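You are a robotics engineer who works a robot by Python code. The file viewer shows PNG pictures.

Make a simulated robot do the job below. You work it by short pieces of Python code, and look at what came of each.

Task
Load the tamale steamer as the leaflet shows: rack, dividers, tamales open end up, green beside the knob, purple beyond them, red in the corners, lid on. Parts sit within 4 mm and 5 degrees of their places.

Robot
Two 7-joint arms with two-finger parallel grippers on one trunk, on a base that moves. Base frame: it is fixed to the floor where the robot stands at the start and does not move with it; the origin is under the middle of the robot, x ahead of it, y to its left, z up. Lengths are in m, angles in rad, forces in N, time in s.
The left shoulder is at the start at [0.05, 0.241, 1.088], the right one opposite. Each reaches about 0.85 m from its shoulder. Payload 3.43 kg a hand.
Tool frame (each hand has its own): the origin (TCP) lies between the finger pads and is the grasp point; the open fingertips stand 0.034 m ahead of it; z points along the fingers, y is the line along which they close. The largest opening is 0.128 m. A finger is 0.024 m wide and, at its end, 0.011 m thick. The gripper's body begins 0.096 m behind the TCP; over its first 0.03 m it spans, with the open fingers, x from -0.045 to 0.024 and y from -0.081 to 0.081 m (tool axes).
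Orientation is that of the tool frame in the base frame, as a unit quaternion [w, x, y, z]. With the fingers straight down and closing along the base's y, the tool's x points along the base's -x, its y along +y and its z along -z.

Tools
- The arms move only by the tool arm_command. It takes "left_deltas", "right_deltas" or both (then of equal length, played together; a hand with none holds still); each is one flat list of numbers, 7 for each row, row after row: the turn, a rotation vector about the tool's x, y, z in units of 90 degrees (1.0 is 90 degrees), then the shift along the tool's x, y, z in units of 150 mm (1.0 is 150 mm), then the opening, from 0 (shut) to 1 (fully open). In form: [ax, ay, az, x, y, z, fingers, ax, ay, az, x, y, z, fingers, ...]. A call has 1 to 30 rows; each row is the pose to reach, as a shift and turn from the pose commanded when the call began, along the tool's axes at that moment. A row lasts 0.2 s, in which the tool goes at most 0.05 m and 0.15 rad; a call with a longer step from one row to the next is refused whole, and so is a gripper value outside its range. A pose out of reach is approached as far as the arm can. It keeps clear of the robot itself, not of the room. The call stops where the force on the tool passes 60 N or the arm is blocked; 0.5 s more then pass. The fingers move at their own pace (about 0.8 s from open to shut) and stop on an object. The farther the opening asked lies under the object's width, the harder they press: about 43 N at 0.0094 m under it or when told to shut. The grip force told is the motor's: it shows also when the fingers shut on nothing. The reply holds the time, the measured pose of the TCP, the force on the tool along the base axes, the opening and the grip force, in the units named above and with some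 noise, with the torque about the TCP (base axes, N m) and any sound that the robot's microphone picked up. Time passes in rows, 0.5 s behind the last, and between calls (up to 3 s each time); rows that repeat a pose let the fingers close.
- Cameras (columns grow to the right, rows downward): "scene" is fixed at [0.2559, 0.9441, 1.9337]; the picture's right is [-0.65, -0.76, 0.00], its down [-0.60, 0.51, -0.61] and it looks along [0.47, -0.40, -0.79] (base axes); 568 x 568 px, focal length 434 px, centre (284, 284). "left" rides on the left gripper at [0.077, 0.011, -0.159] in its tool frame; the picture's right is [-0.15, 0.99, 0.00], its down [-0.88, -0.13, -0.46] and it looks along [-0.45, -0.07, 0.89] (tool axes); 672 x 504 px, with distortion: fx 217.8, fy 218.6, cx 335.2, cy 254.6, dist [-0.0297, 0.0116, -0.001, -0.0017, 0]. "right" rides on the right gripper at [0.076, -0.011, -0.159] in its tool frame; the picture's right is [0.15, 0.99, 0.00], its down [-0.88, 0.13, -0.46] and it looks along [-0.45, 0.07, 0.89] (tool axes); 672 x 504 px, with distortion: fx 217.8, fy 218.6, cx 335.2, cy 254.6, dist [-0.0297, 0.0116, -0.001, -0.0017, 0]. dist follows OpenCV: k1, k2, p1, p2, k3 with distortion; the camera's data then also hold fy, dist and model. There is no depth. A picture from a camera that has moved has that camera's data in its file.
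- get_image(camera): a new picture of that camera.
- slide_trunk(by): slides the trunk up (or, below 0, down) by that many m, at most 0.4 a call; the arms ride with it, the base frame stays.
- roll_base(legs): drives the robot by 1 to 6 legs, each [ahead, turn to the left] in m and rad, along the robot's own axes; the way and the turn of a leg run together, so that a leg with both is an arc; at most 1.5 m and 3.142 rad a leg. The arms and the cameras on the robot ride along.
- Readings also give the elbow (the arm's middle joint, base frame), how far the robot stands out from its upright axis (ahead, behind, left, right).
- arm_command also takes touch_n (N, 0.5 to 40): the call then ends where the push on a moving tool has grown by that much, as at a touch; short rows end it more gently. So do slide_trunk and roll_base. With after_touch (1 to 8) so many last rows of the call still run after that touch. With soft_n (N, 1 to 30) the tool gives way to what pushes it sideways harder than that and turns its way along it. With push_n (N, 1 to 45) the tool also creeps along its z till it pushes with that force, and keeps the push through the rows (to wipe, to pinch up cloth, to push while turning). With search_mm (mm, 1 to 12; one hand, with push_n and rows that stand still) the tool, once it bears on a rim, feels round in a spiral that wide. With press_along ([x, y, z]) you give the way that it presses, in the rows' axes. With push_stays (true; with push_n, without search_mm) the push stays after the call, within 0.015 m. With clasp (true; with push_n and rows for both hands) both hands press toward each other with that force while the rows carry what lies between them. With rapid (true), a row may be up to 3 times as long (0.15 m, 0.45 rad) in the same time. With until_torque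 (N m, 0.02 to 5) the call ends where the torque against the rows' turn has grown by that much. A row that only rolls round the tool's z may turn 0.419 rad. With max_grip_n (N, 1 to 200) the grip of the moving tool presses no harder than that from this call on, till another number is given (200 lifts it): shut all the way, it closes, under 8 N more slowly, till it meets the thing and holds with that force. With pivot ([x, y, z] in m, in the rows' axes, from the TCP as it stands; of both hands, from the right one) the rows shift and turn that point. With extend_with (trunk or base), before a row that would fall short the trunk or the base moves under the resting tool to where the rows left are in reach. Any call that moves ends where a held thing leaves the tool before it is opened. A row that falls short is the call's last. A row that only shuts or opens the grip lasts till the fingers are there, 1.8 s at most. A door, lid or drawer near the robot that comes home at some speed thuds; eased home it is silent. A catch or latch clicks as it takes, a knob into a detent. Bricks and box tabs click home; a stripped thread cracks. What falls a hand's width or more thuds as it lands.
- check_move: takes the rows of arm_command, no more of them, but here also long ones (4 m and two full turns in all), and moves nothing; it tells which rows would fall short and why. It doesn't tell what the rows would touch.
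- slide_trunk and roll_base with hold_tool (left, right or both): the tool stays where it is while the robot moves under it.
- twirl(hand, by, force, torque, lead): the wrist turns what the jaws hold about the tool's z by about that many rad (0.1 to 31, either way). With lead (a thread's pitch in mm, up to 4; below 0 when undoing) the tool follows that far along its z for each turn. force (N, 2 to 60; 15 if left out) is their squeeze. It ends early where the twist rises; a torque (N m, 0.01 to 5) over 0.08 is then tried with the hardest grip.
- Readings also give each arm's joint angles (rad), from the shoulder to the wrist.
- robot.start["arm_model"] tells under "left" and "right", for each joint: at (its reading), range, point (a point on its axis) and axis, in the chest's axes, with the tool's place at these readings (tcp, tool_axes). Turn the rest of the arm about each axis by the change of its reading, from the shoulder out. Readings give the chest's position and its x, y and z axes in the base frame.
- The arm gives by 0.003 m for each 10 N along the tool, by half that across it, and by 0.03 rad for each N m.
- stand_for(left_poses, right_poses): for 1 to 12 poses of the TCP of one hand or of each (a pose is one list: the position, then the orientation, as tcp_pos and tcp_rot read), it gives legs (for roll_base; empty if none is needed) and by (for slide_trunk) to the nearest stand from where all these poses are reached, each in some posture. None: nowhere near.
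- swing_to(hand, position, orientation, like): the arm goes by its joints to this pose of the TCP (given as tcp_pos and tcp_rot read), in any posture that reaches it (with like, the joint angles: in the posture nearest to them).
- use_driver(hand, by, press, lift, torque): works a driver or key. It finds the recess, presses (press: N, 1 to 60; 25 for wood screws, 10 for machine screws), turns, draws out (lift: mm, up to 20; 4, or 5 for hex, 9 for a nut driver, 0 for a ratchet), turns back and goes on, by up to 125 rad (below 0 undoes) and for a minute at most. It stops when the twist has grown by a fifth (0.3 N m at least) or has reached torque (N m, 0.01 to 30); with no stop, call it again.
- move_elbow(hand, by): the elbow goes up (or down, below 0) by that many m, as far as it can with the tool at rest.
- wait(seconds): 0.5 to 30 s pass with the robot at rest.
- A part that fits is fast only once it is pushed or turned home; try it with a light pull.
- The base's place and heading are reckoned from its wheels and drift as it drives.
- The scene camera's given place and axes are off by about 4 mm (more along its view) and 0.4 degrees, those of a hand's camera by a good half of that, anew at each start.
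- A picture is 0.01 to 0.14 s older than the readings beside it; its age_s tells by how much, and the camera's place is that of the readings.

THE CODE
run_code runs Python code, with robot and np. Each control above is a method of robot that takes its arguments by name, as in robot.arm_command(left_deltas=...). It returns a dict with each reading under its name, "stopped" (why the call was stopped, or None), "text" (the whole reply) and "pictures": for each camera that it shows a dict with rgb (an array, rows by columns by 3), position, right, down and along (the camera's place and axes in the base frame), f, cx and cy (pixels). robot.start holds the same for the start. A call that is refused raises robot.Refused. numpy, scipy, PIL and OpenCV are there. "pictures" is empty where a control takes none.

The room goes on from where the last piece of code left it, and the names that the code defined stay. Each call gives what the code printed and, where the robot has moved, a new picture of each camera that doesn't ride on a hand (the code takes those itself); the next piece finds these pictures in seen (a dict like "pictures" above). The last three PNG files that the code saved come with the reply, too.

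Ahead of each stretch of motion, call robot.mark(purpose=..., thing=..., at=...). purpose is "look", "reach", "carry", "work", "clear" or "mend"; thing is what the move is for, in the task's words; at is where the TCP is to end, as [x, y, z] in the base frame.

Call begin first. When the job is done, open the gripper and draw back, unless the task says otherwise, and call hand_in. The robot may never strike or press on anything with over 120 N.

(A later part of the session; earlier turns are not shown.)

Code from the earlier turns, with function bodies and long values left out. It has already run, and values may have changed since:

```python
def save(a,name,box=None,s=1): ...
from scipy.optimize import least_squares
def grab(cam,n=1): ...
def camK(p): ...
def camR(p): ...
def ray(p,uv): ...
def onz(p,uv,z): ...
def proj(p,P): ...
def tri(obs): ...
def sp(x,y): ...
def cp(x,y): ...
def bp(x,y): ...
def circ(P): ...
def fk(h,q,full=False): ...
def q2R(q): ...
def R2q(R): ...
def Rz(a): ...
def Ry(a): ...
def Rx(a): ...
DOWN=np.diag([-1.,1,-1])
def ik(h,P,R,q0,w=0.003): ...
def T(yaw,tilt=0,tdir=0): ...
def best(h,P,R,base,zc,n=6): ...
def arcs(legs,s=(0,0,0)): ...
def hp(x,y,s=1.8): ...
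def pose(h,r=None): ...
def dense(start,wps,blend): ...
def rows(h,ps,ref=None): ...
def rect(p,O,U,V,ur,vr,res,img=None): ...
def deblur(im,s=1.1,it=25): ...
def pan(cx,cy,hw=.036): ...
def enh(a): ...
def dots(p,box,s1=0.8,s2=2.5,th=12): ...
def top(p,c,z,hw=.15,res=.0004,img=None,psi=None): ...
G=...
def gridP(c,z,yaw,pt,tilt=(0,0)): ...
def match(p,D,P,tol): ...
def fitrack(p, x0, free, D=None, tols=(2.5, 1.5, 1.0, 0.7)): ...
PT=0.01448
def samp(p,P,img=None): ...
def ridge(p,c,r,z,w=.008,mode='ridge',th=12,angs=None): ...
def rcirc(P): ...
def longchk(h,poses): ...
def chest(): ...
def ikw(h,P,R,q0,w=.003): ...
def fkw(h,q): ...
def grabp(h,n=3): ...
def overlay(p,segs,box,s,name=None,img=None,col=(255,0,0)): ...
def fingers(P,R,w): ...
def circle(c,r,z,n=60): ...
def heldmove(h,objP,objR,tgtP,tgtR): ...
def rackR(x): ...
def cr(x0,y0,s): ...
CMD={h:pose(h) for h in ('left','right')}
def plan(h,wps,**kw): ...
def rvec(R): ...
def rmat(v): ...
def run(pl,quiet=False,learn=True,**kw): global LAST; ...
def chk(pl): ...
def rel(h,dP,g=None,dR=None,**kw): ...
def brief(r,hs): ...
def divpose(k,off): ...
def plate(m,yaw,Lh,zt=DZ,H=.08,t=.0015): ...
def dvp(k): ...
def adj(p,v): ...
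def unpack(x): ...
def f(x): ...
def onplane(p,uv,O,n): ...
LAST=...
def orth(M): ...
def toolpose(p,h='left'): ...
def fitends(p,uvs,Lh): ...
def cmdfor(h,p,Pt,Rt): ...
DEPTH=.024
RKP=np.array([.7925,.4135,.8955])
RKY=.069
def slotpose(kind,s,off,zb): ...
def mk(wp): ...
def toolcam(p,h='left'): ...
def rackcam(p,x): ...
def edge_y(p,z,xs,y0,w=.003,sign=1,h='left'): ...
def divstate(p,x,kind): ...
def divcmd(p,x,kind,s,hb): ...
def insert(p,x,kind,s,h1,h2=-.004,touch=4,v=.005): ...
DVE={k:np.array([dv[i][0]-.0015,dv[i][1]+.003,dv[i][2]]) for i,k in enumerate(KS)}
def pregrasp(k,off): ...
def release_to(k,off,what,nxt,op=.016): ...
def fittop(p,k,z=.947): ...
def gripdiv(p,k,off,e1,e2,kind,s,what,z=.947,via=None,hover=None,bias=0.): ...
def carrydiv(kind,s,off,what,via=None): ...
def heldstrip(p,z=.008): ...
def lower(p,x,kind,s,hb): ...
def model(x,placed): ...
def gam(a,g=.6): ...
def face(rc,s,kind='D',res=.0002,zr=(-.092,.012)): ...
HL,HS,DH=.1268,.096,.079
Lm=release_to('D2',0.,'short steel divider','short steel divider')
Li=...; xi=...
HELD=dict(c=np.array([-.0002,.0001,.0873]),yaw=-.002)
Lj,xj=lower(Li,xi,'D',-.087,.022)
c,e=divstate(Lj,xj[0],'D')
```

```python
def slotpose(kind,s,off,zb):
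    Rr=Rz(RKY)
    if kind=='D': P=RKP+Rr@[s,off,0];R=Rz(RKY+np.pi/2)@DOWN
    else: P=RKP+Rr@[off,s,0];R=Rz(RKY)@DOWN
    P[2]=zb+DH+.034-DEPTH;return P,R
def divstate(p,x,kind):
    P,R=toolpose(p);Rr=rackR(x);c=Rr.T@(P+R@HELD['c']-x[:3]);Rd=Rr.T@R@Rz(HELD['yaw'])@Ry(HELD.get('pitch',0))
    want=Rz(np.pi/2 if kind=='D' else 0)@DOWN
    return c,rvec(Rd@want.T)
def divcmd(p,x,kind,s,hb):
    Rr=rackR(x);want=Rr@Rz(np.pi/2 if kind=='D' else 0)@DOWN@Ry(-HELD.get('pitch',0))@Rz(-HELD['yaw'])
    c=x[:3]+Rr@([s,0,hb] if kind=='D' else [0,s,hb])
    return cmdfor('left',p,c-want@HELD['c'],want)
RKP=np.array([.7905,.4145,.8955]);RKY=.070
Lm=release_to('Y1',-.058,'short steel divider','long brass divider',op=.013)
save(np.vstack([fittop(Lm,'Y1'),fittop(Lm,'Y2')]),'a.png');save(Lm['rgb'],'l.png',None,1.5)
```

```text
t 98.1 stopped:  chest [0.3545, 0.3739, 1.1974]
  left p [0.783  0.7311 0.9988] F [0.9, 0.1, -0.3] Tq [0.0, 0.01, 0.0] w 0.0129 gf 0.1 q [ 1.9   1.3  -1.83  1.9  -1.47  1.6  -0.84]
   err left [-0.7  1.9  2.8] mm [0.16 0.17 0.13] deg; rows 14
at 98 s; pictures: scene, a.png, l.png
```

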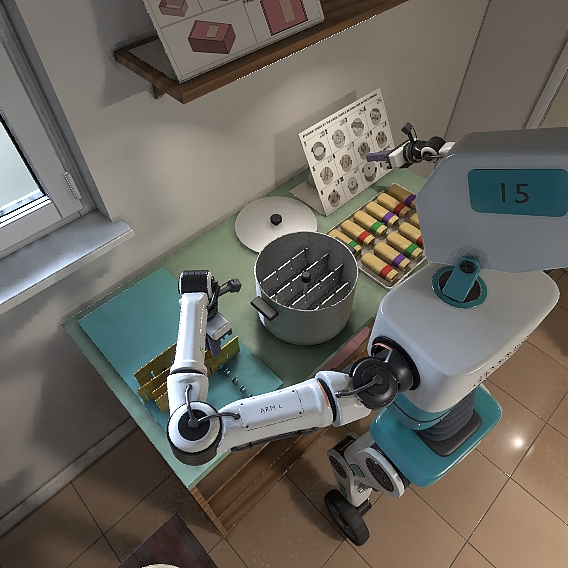

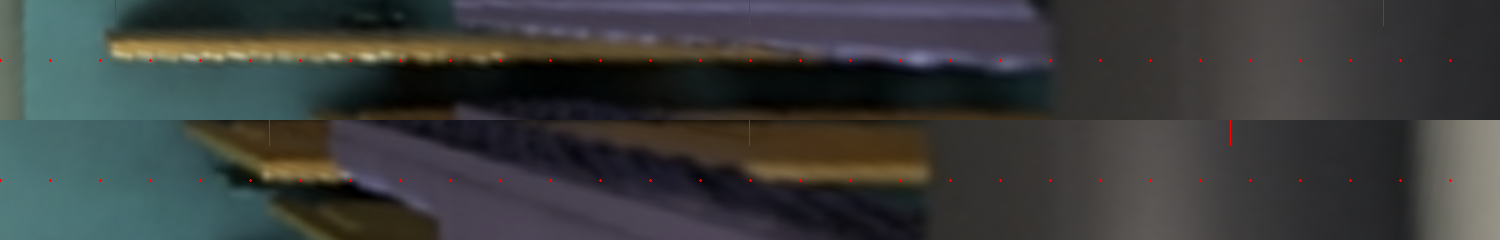

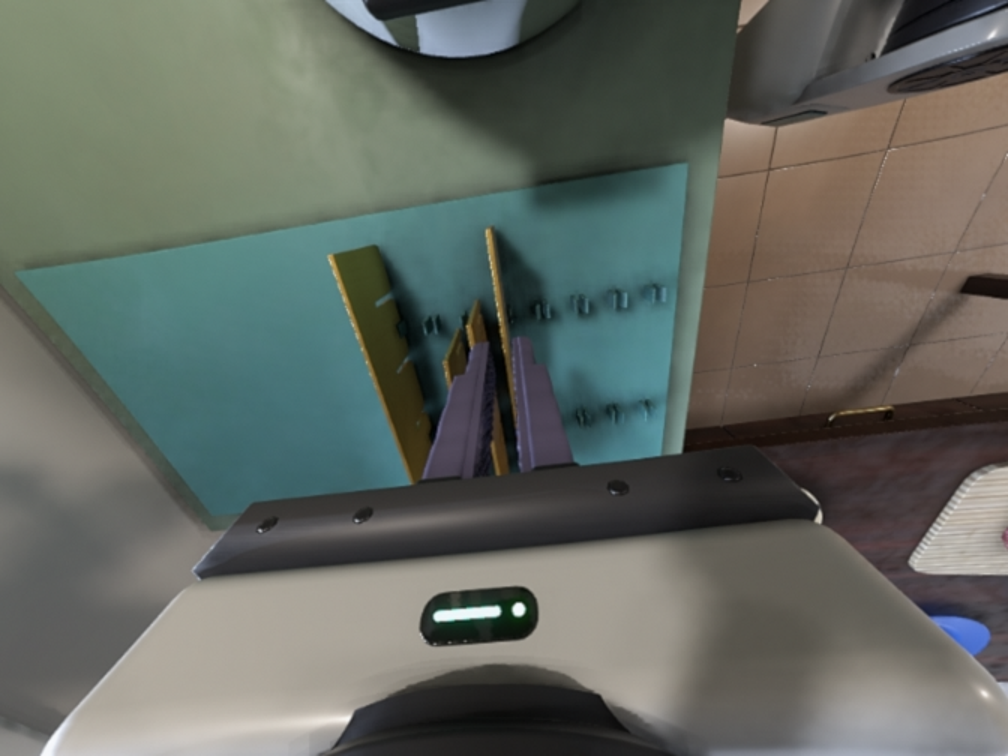

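```python
Lh_=gripdiv(Lm,'Y1',-.058,(111,49),(1379,57),'Y',-.029,'long brass divider',bias=-.0005)
GREY=[('D',.029),('D',-.029),('D',.087),('D',-.087)]
if 0.0015<LAST['left_grip_width']<.004:
    P=CMD['left'][0]
    Li,xi=carrydiv('Y',-.029,-.058,'long brass divider',via=[(P[0],P[1],1.075,.025,0),(.775,.665,1.158,.04,.25)])
    if Li is not None: save(heldstrip(Li),'a.png');overlay(Li,model(xi,GREY),(190,60,530,330),3.6,'b.png')
```

```text
divider [0.77621 0.78797 0.947  ] 0.06645141609253695
t 100.0 stopped:  chest [0.3544, 0.3739, 1.1973]
  left p [0.7818 0.7278 0.9545] F [-0.5, 0.2, -0.9] Tq [-0.03, 0.04, 0.0] w 0.0026 gf 43.6 q [ 1.8   1.3  -1.87  1.92 -1.54  1.48 -0.83]
   err left [0.3 2.  1. ] mm [ 0.02 -0.1  -0.15] deg; rows 6
t 104.2 stopped:  chest [0.3536, 0.3748, 1.2006]
  left p [0.7357 0.3837 1.1381] F [0.0, 0.4, -2.1] Tq [-0.06, 0.12, -0.03] w 0.0025 gf 43.3 q [ 1.98  0.33 -1.48  1.72 -1.15  1.72 -1.57]
   err left [1.  2.2 0.3] mm [-0.11 -0.12 -0.23] deg; rows 19
(array([0.79343, 0.41289, 0.89599, 0.07148, 0.01448, 0.00548, 0.01881]), 73, 0.22980080030812036)
at 104 s; pictures: scene, a.png, b.png
```

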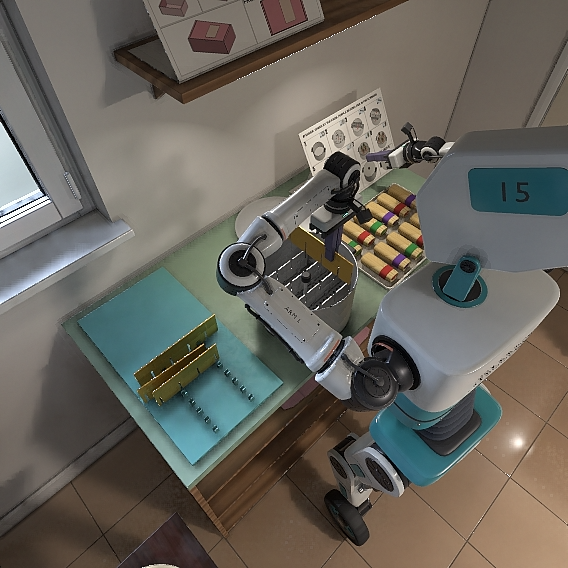

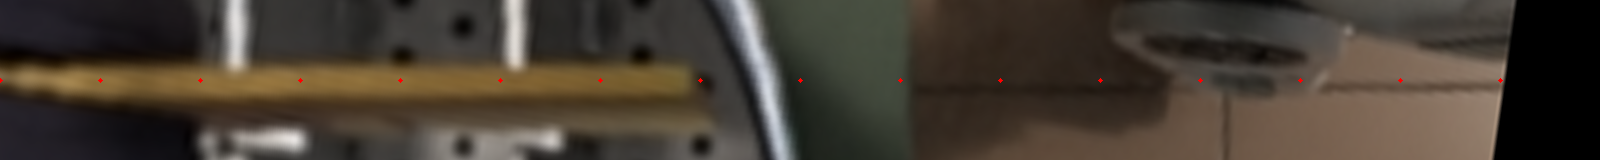

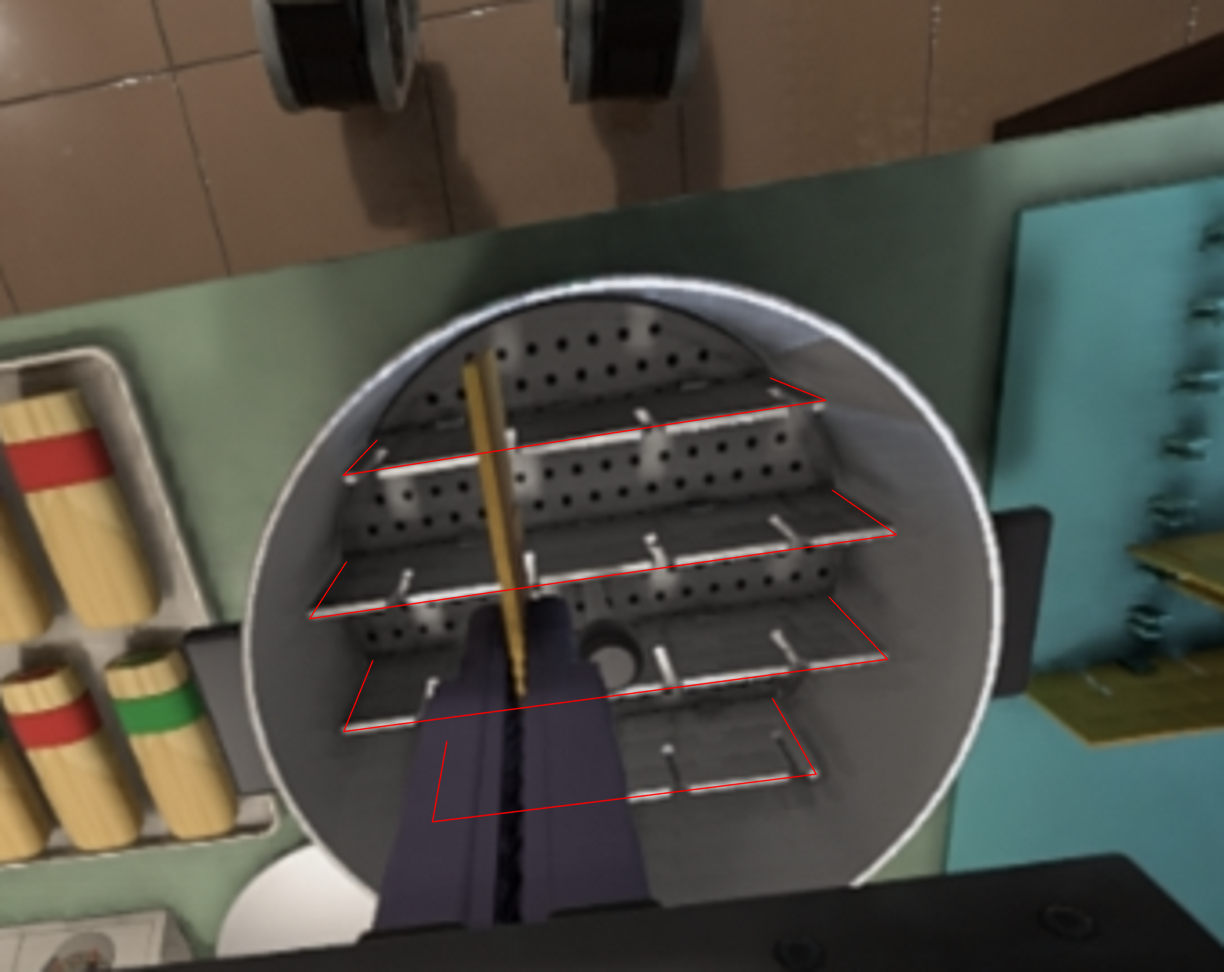

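```python
def lat_edges(p,x,placed,w=.004,th=8):
    rc=rackcam(p,x);o=[]
    ts=np.linspace(-w,w,41)
    for kind,s in placed:
        Lh=HL if abs(s)<.05 else HS
        for a in np.arange(-.12,.121,.004):
            if abs(a)>Lh-.004 or min(abs(abs(a)-.029),abs(abs(a)-.087))<.008: continue
            Pq=np.c_[s+ts,np.full(41,a),np.full(41,DH)]
            if kind=='Y': Pq=Pq[:,[1,0,2]]
            uv=proj(rc,Pq)
            if uv.min()<2 or uv[:,0].max()>669 or uv[:,1].max()>300: continue
            g=samp(rc,Pq);i=g.argmax()
            if not 8<i<32: continue
            lo,hi=g[:i].min(),g[i:].min()
            if g[i]-max(lo,hi)<th: continue
            l=np.where(g[:i]<(g[i]+lo)/2)[0][-1];r=i+np.where(g[i:]<(g[i]+hi)/2)[0][0]
            o.append((kind,s,(uv[l]+uv[r])/2))
    return o
def fitlat(p,x0,placed,tols=(3,2,1.2,.8)):
    x=np.array(x0,float);x[5:7]=0;D=dots(p,(0,0,672,300));fr=[0,1,2,3,5,6]
    gp=lambda x:gridP(x[:2],x[2],x[3],x[4],x[5:7])
    for it,tol in enumerate(tols):
        Pg=gp(x);vis=np.ones(len(Pg),bool);c=rackcam(p,x)['position'];g=G*PT
        for kind,s in placed:
            j=0 if kind=='D' else 1;t=(s-g[:,j])/(c[j]-g[:,j]+1e-9);vis&=~((t>0)&(t*c[2]<DH+.004))&(abs(g[:,j]-s)>.004)
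        ok,m=match(p,D,Pg,tol);ok&=vis
        E=lat_edges(p,x,placed) if it>0 else []
        def f(v):
            y=x.copy();y[fr]=v;r=(proj(p,gp(y)[ok]).reshape(-1,2)-m[ok]).ravel()/.2
            if E:
                rc=rackcam(p,y);Q=onz(rc,[e[2] for e in E],DH).reshape(-1,3)
                r=np.r_[r,[(q[0 if e[0]=='D' else 1]-e[1])/.001 for q,e in zip(Q,E)]]
            return r
        def F(v):
            r=f(v);r=np.sign(r)*np.sqrt(2*np.log1p(r*r/2))
            return np.r_[r,v[4:6]/.002,(v[2]-.8955)/.0012,(v[3]-RKY)/.004]
        s=least_squares(F,x[fr],x_scale=1e-3);x[fr]=s.x
    return x,int(ok.sum()),len(E),round(float(np.median(abs(f(s.x)))),2)
xi2=fitlat(Li,[.793,.413,.8955,RKY,PT,0,0],GREY);print(xi2)
HELD=dict(c=np.array([.069-HL,.0001,.0873]),yaw=-.002)
print(divstate(Li,xi2[0],'Y'))
Sx=grab('scene',6);P,R=toolpose(Li)
SO=np.array([0.001,-.0075,0])
hd=[P+SO+R@(HELD['c']+[a,0,z]) for a,z in [(-HL,0),(-HL,-DH),(HL,-DH),(HL,0),(-HL,0)]]
a=overlay(Sx,[hd]+[np.array(s)+SO for s in model(xi2[0],GREY)],(270,210,370,320),7)
save(np.hstack([a,overlay(Sx,[],(270,210,370,320),7)]),'a.png')
overlay(Li,model(xi2[0],GREY),(250,130,480,310),5,'b.png');
```

```text
(array([ 0.79353,  0.41288,  0.89675,  0.07036,  0.01448,  0.00106, -0.00093]), 63, 91, 0.2)
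(array([ 0.00015, -0.02723,  0.15706]), array([-0.0003 , -0.0004 , -0.00197]))
at 104 s; pictures: a.png, b.png
```

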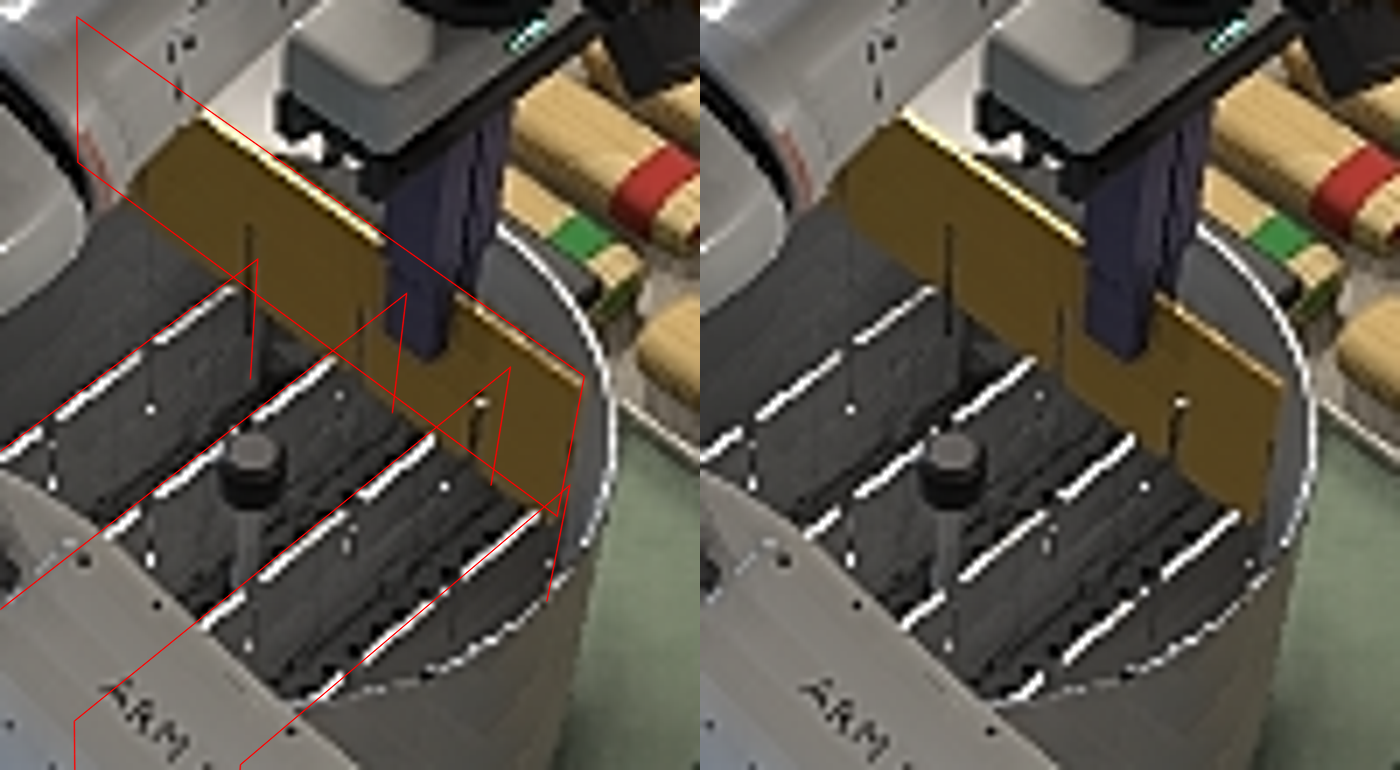

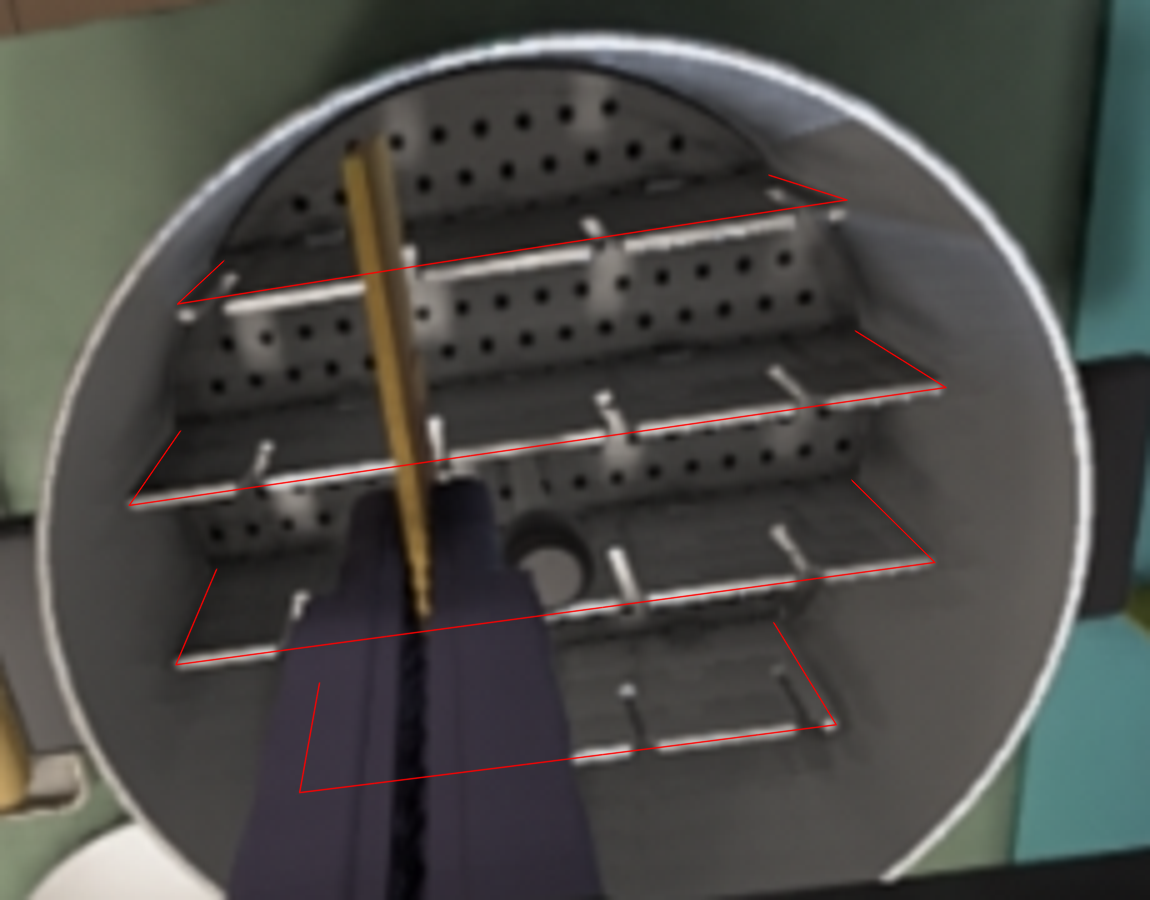

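```python
def lowerY(p,x,s,hb,placed):
    print('at rim',divstate(p,x,'Y'))
    Pc,Rc=divcmd(p,x,'Y',s,hb)
    pl=plan('left',[(np.array([*Pc[:2],CMD['left'][0][2]-.008]),Rc,0,.003),(Pc,Rc,0)],v=.02)
    run({'left':pl},learn=False)
    p=grab('left',3);x2=fitlat(p,x,placed);print(x2,'\n',divstate(p,x2[0],'Y'))
    return p,x2
def insertY(p,x,s,h1,placed,h2=-.004,touch=4):
    Pa,Ra=divcmd(p,x,'Y',s,h1);Pb,Rb=divcmd(p,x,'Y',s,h2)
    pl=[(Pa,Ra,0)]+plan('left',[(Pb,Rb,0)],start=(Pa,Ra),v=.005)
    run({'left':pl},learn=False,touch_n=touch)
    p=grab('left',3);x2=fitlat(p,x,placed);print(x2,'\n',divstate(p,x2[0],'Y'))
    return p,x2[0]
Lj,xj=lowerY(Li,xi2[0],-.029,.086,GREY)
overlay(Lj,model(xj[0],GREY),(220,110,520,310),4.2,'b.png');
```

```text
at rim (array([ 0.00015, -0.02723,  0.15706]), array([-0.0003 , -0.0004 , -0.00197]))
t 105.5 stopped:  chest [0.3535, 0.3747, 1.2005]
  left p [0.7344 0.3801 1.0691] F [0.3, -0.3, -1.9] Tq [0.03, 0.08, -0.01] w 0.0025 gf 42.6 q [ 1.88  0.34 -1.57  1.82 -1.27  1.6  -1.53]
   err left [-0.8 -0.5  2.2] mm [ 0.02  0.01 -0.16] deg; rows 5
(array([0.79201, 0.41239, 0.89623, 0.07102, 0.01448, 0.00095, 0.00094]), 57, 65, 0.19) 
 (array([-0.00009, -0.02891,  0.08737]), array([ 0.00025,  0.0014 , -0.00023]))
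at 106 s; pictures: scene, b.png
```

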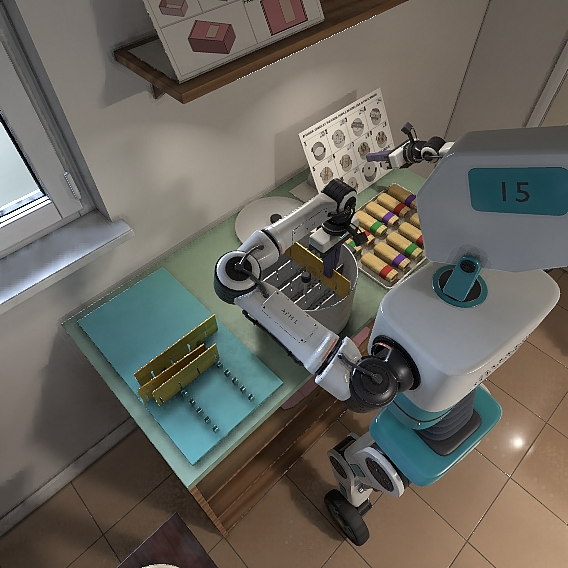

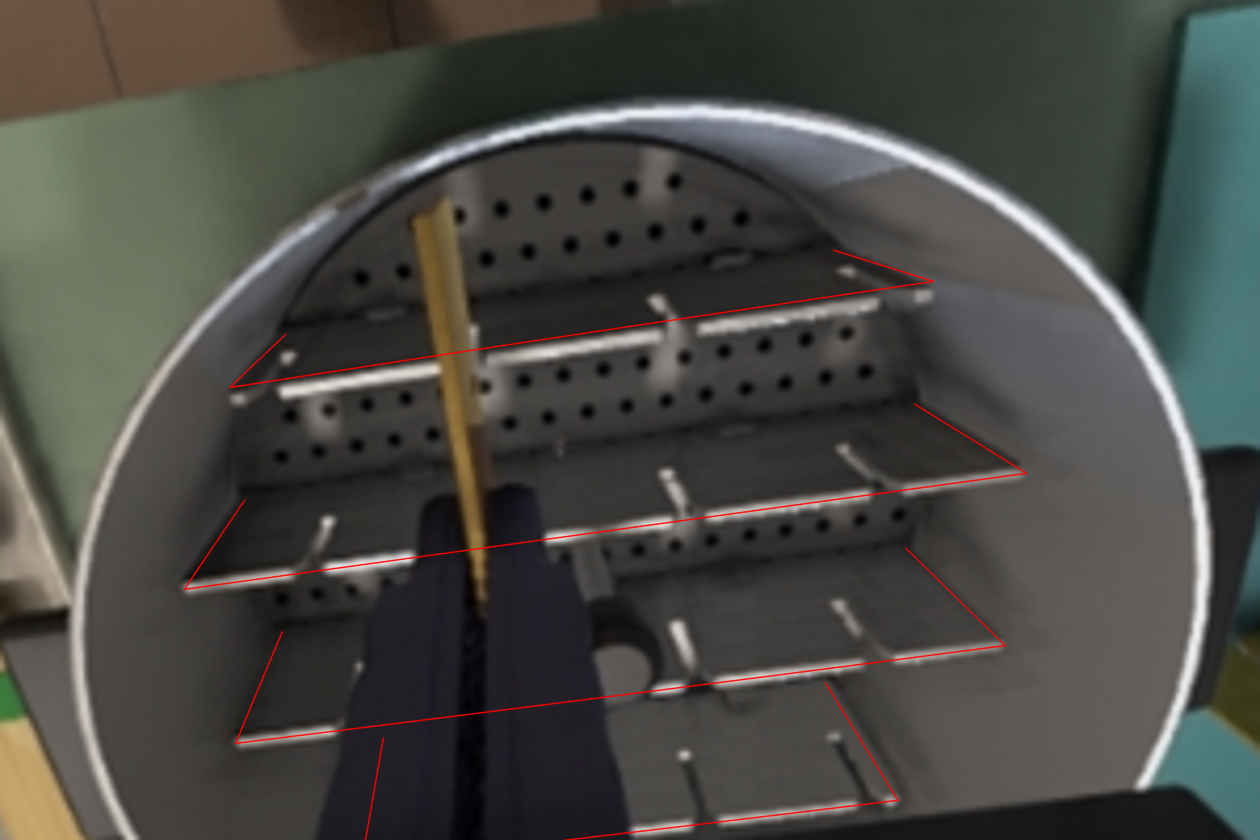

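```python
Lk,xk=insertY(Lj,xj[0],-.029,.083,GREY)
overlay(Lk,model(xk,GREY),(170,60,570,310),3.3,'b.png');
```

```text
t 110.4 stopped: stopped in row 20 (left hand): the force on the tool changed by as much as was asked; the  chest [0.3535, 0.3747, 1.2005]
  left p [0.7349 0.3798 0.9787] F [1.1, -0.5, 0.3] Tq [-0.01, 0.14, -0.01] w 0.0025 gf 43.3 q [ 1.72  0.34 -1.69  1.87 -1.45  1.47 -1.5 ]
   err left [-0.1 -0.8 -0. ] mm [ 0.03  0.09 -0.17] deg; rows 20
(array([0.7922 , 0.41282, 0.89466, 0.07239, 0.01448, 0.00215, 0.00058]), 43, 66, 0.17) 
 (array([-0.00081, -0.02888, -0.00215]), array([ 0.00089,  0.00039, -0.0014 ]))
at 110 s; pictures: scene, b.png
```

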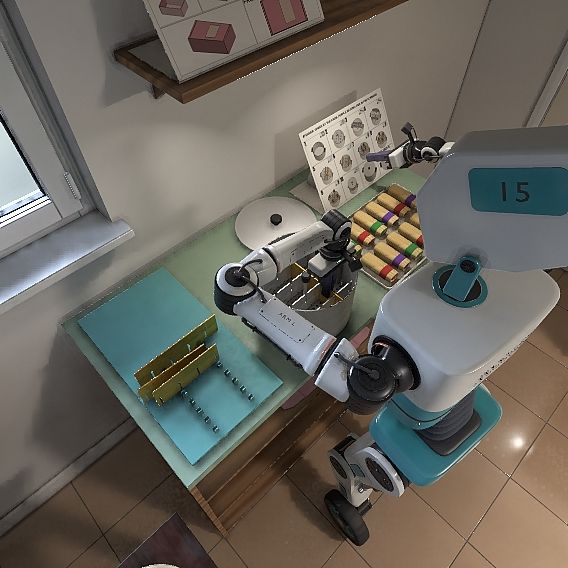

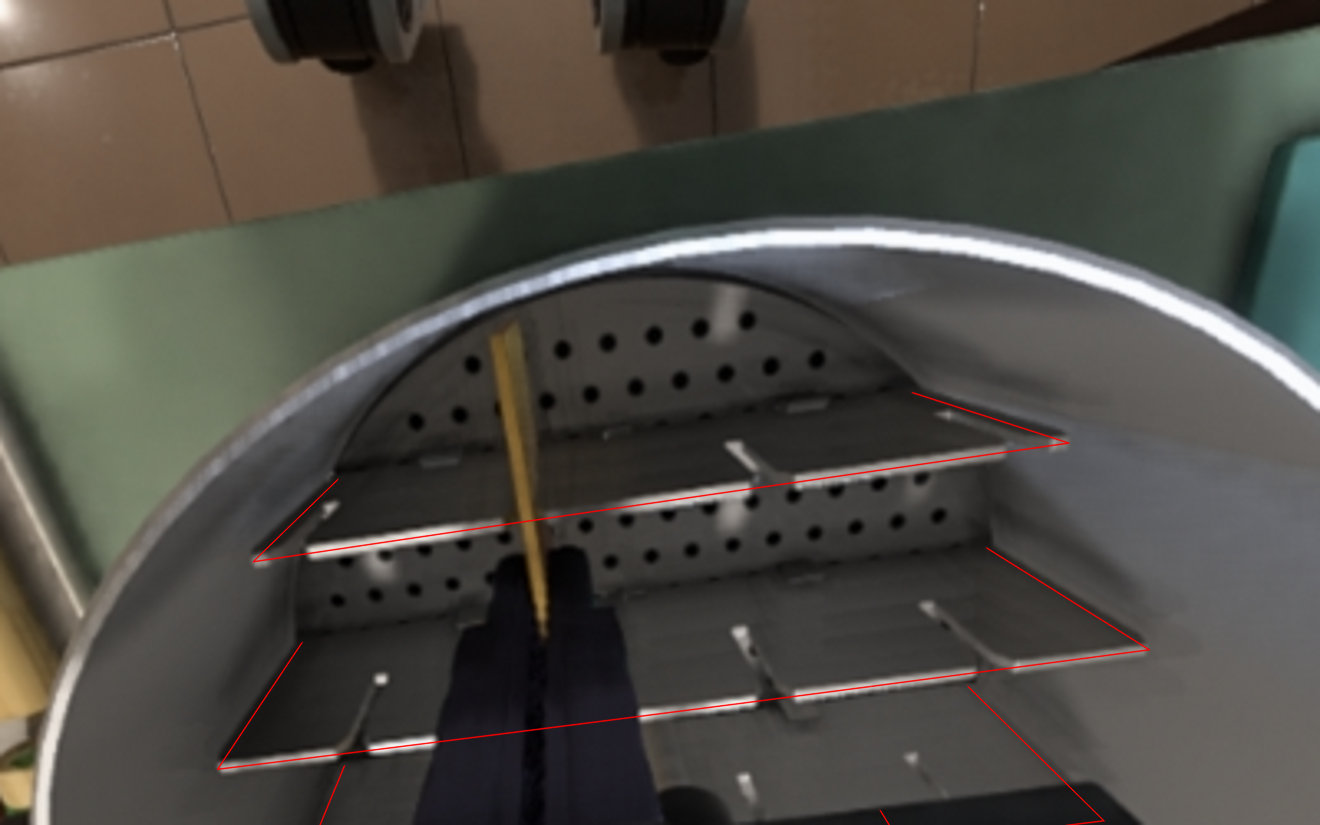

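```python
Lm=release_to('Y4',-.058,'long brass divider','long brass divider',op=.016)
save(np.vstack([fittop(Lm,'Y4'),fittop(Lm,'Y3'),fittop(Lm,'Y2')]),'a.png');save(Lm['rgb'],'l.png',None,1.5)
```

```text
t 115.0 stopped:  chest [0.3534, 0.3746, 1.2005]
  left p [0.8811 0.7377 0.9974] F [0.3, 0.0, -0.2] Tq [-0.03, -0.02, 0.01] w 0.0159 gf 0.1 q [ 1.76  1.03 -1.74  1.46 -1.47  1.58 -1.02]
   err left [0.9 0.8 1.4] mm [-0.01  0.32  0.11] deg; rows 17
at 115 s; pictures: scene, a.png, l.png
```

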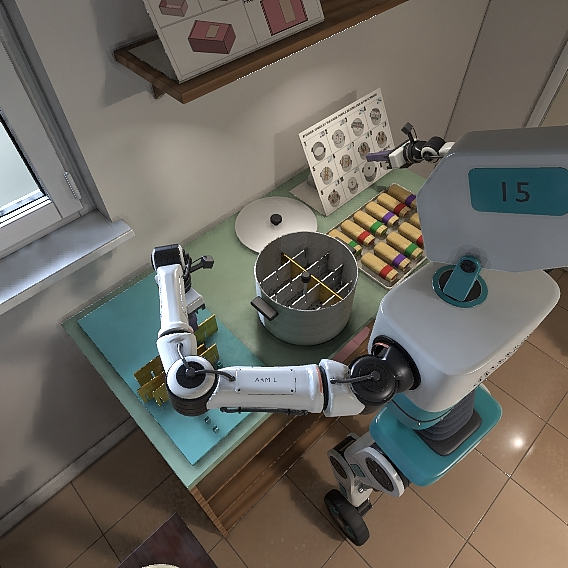

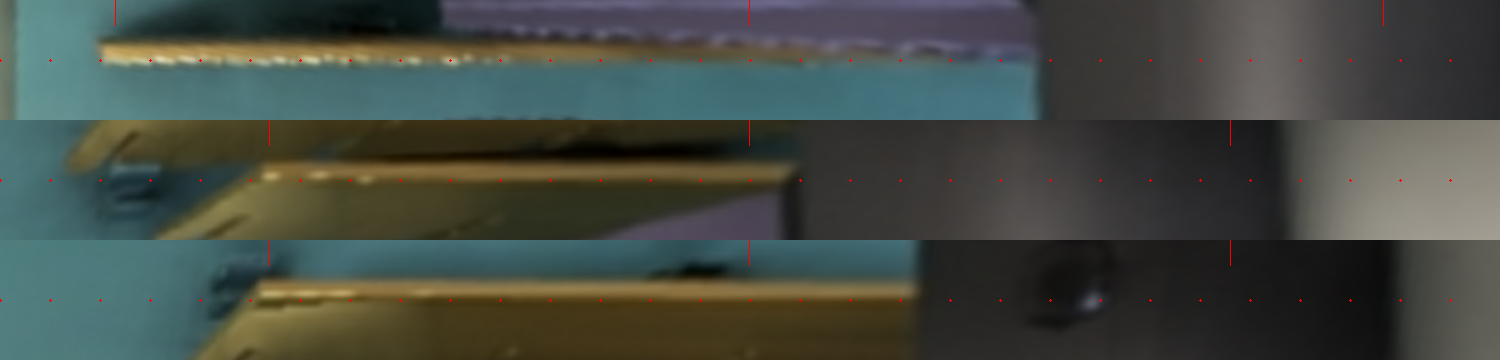

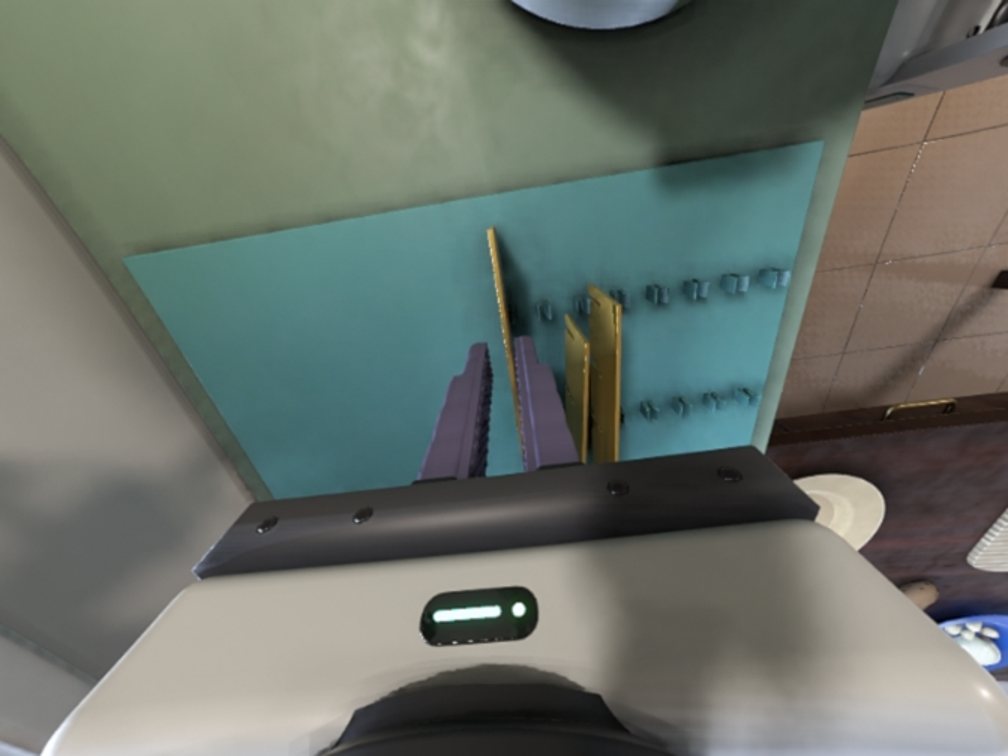

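```python
Lh_=gripdiv(Lm,'Y4',-.058,(101,54),(1369,57),'Y',.029,'long brass divider')
PLACED=GREY+[('Y',-.029)]
def carryY(s,off,what,via):
    p,x=carrydiv('Y',s,off,what,via=via)
    if p is None: return None,None
    x=fitlat(p,[.793,.413,.8955,RKY,PT,0,0],PLACED);print(x)
    save(heldstrip(p),'a.png');overlay(p,model(x[0],PLACED),(190,60,530,330),3.4,'b.png')
    return p,x[0]
if 0.0015<LAST['left_grip_width']<.004:
    P=CMD['left'][0]
    Li,xi=carryY(.029,-.058,'long brass divider',[(P[0],P[1],1.075,.025,0),(.83,.68,1.158,.04,.25)])
```

```text
divider [0.87334 0.79366 0.947  ] 0.06922386018295729
t 117.3 stopped:  chest [0.3533, 0.3746, 1.2005]
  left p [0.8784 0.7324 0.9539] F [-2.2, -0.5, 0.8] Tq [0.16, 0.15, 0.06] w 0.0022 gf 42.7 q [ 1.68  1.04 -1.76  1.49 -1.51  1.48 -1.  ]
   err left [ 0.8 -0.5 -0.3] mm [ 0.26  0.19 -0.05] deg; rows 6
t 121.4 stopped:  chest [0.3528, 0.3742, 1.1993]
  left p [0.7289 0.4361 1.1355] F [0.1, 0.8, -2.2] Tq [-0.02, 0.1, -0.03] w 0.0021 gf 43.1 q [ 2.01  0.51 -1.51  1.86 -1.12  1.72 -1.61]
   err left [-1.7 -3.3 -2.3] mm [-0.12  0.23  0.12] deg; rows 19
(array([ 0.7934 ,  0.41217,  0.89522,  0.07094,  0.01448, -0.00044, -0.00241]), 58, 0.1985534438705297)
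(array([ 0.79345,  0.4122 ,  0.89509,  0.06999,  0.01448, -0.00172,  0.00027]), 53, 140, 0.19)
at 121 s; pictures: scene, a.png, b.png
```

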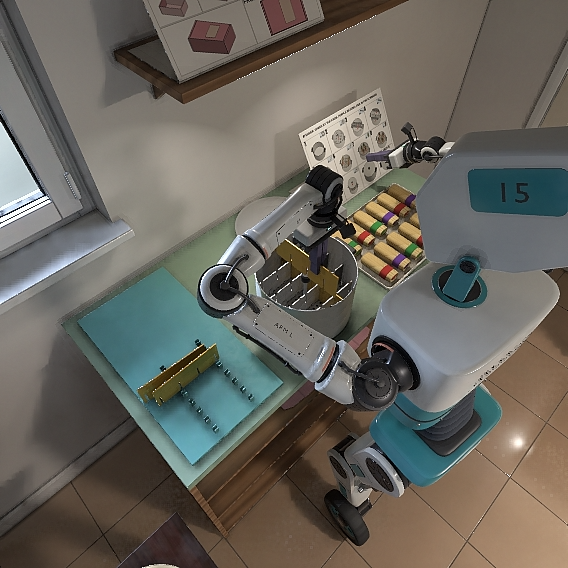

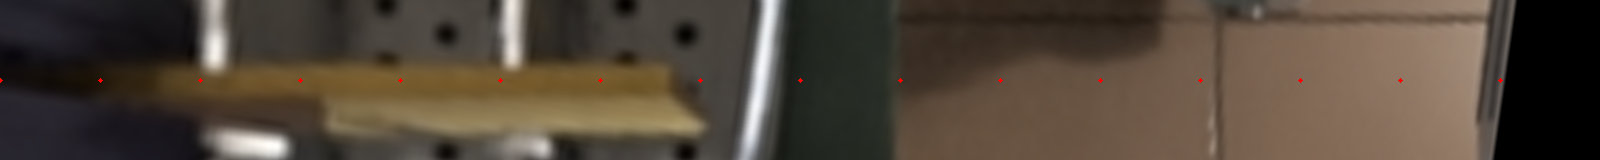

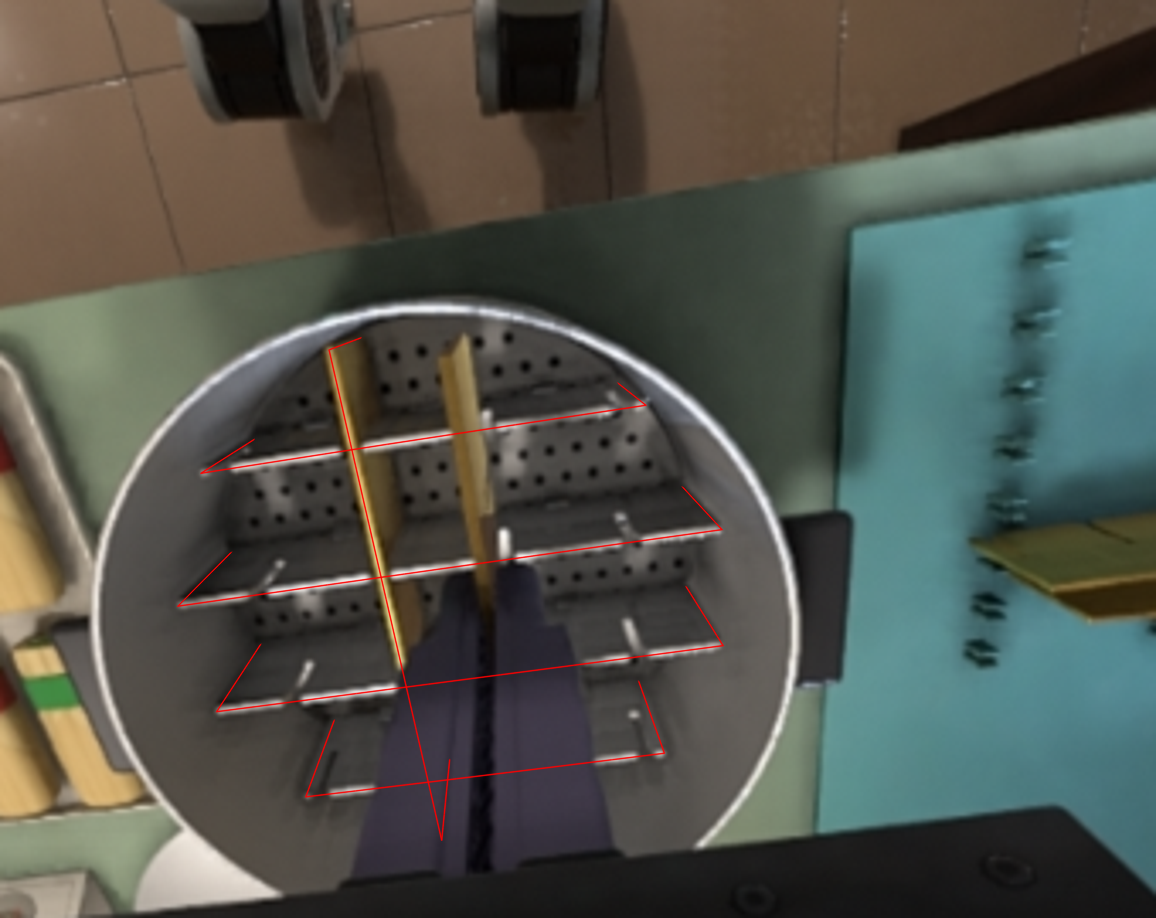

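```python
HELD=dict(c=np.array([.0669-HL,.0004,.086]),yaw=-.002)
Lj,xj=lowerY(Li,xi,.029,.086,PLACED)
c,e=divstate(Lj,xj[0],'Y')
if xj[1]>25 and abs(c[1]-.029)<.004 and abs(c[0])<.004:
    Lk,xk=insertY(Lj,xj[0],.029,.083,PLACED,h2=-.005)
    overlay(Lk,model(xk,PLACED),(120,60,520,310),3.3,'b.png');
```

```text
at rim (array([-0.0013 ,  0.02906,  0.15675]), array([0.00113, 0.00188, 0.00227]))
t 122.8 stopped:  chest [0.3532, 0.3727, 1.2008]
  left p [0.7314 0.438  1.0666] F [0.3, 0.3, -2.2] Tq [0.0, 0.07, 0.02] w 0.0021 gf 42.7 q [ 1.9   0.54 -1.6   1.96 -1.25  1.59 -1.58]
   err left [ 0.4 -0.2  0.6] mm [0.09 0.16 0.33] deg; rows 5
(array([0.79319, 0.41304, 0.89477, 0.06789, 0.01448, 0.00046, 0.00056]), 48, 127, 0.19) 
 (array([0.00148, 0.02979, 0.08679]), array([0.00204, 0.00017, 0.00351]))
t 127.6 stopped: stopped in row 21 (left hand): the force on the tool changed by as much as was asked; the  chest [0.3525, 0.3737, 1.2005]
  left p [0.7298 0.4386 0.9783] F [1.2, -0.2, 1.0] Tq [-0.01, 0.15, 0.01] w 0.0021 gf 43.2 q [ 1.75  0.54 -1.72  2.03 -1.46  1.45 -1.54]
   err left [0.3 0.9 0. ] mm [ 0.1   0.06 -0.16] deg; rows 21
(array([0.79272, 0.4124 , 0.89475, 0.0686 , 0.01448, 0.00075, 0.00146]), 31, 76, 0.31) 
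 (array([ 0.00006,  0.02934, -0.0013 ]), array([-0.00013, -0.00345, -0.0055 ]))
at 128 s; pictures: scene, b.png
```

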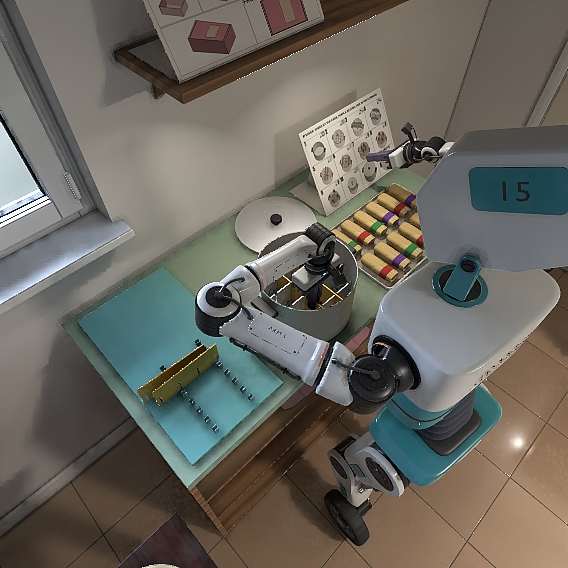

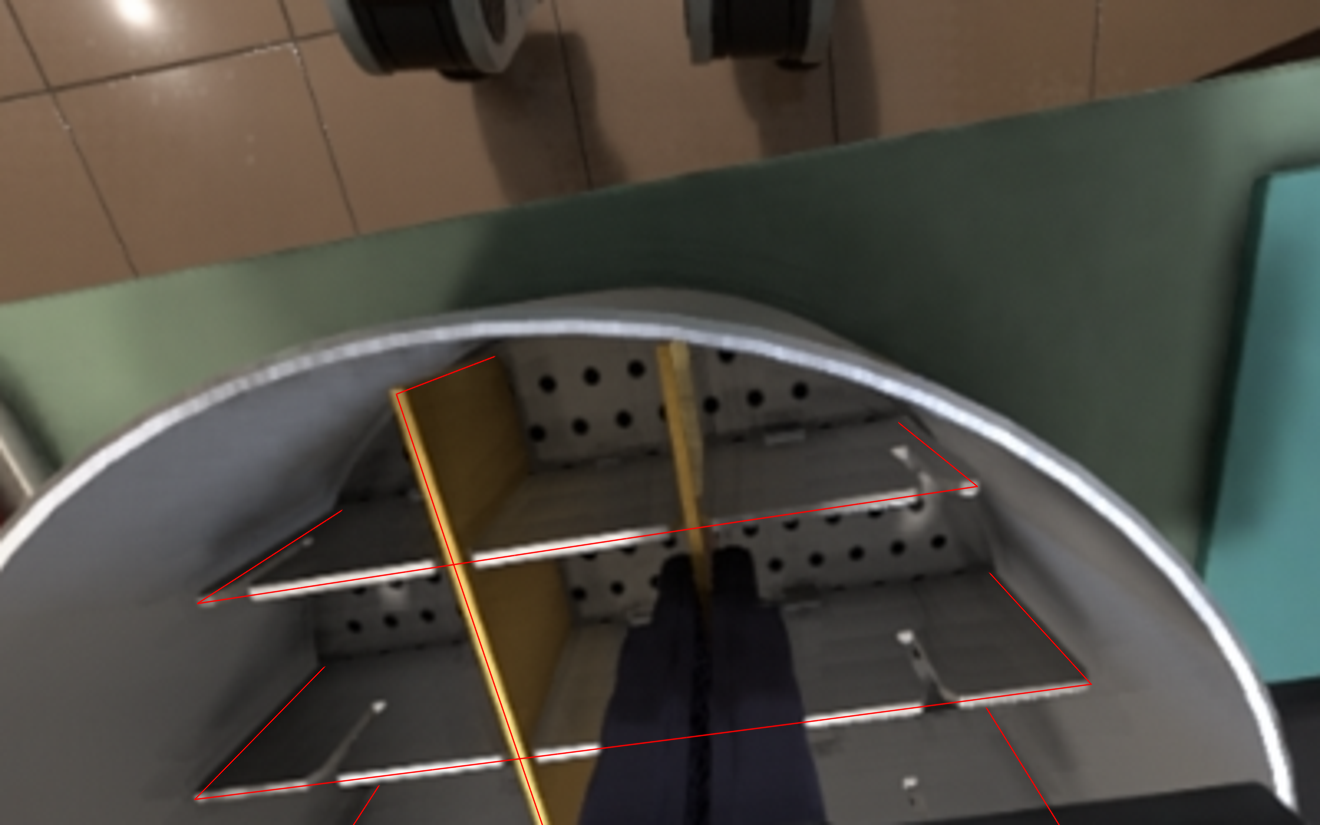

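```python
PLACED=GREY+[('Y',-.029),('Y',.029)]
for k in ('Y2','Y3'): DVE[k]=DVE[k]+[-.0019,-.0005,0]
Lm=release_to('Y2',0.,'long brass divider','short brass divider',op=.014)
save(np.vstack([fittop(Lm,'Y2'),fittop(Lm,'Y3')]),'a.png');save(Lm['rgb'],'l.png',None,1.5)
```

```text
t 132.2 stopped:  chest [0.3521, 0.3724, 1.2042]
  left p [0.7967 0.8152 0.9976] F [1.0, 0.0, 0.1] Tq [0.0, 0.01, -0.01] w 0.0143 gf 0.1 q [ 1.83  1.38 -1.77  1.71 -1.52  1.61 -1.11]
   err left [-1.1  2.   1.6] mm [ 0.08  0.08 -0.05] deg; rows 17
at 132 s; pictures: scene, a.png, l.png
```

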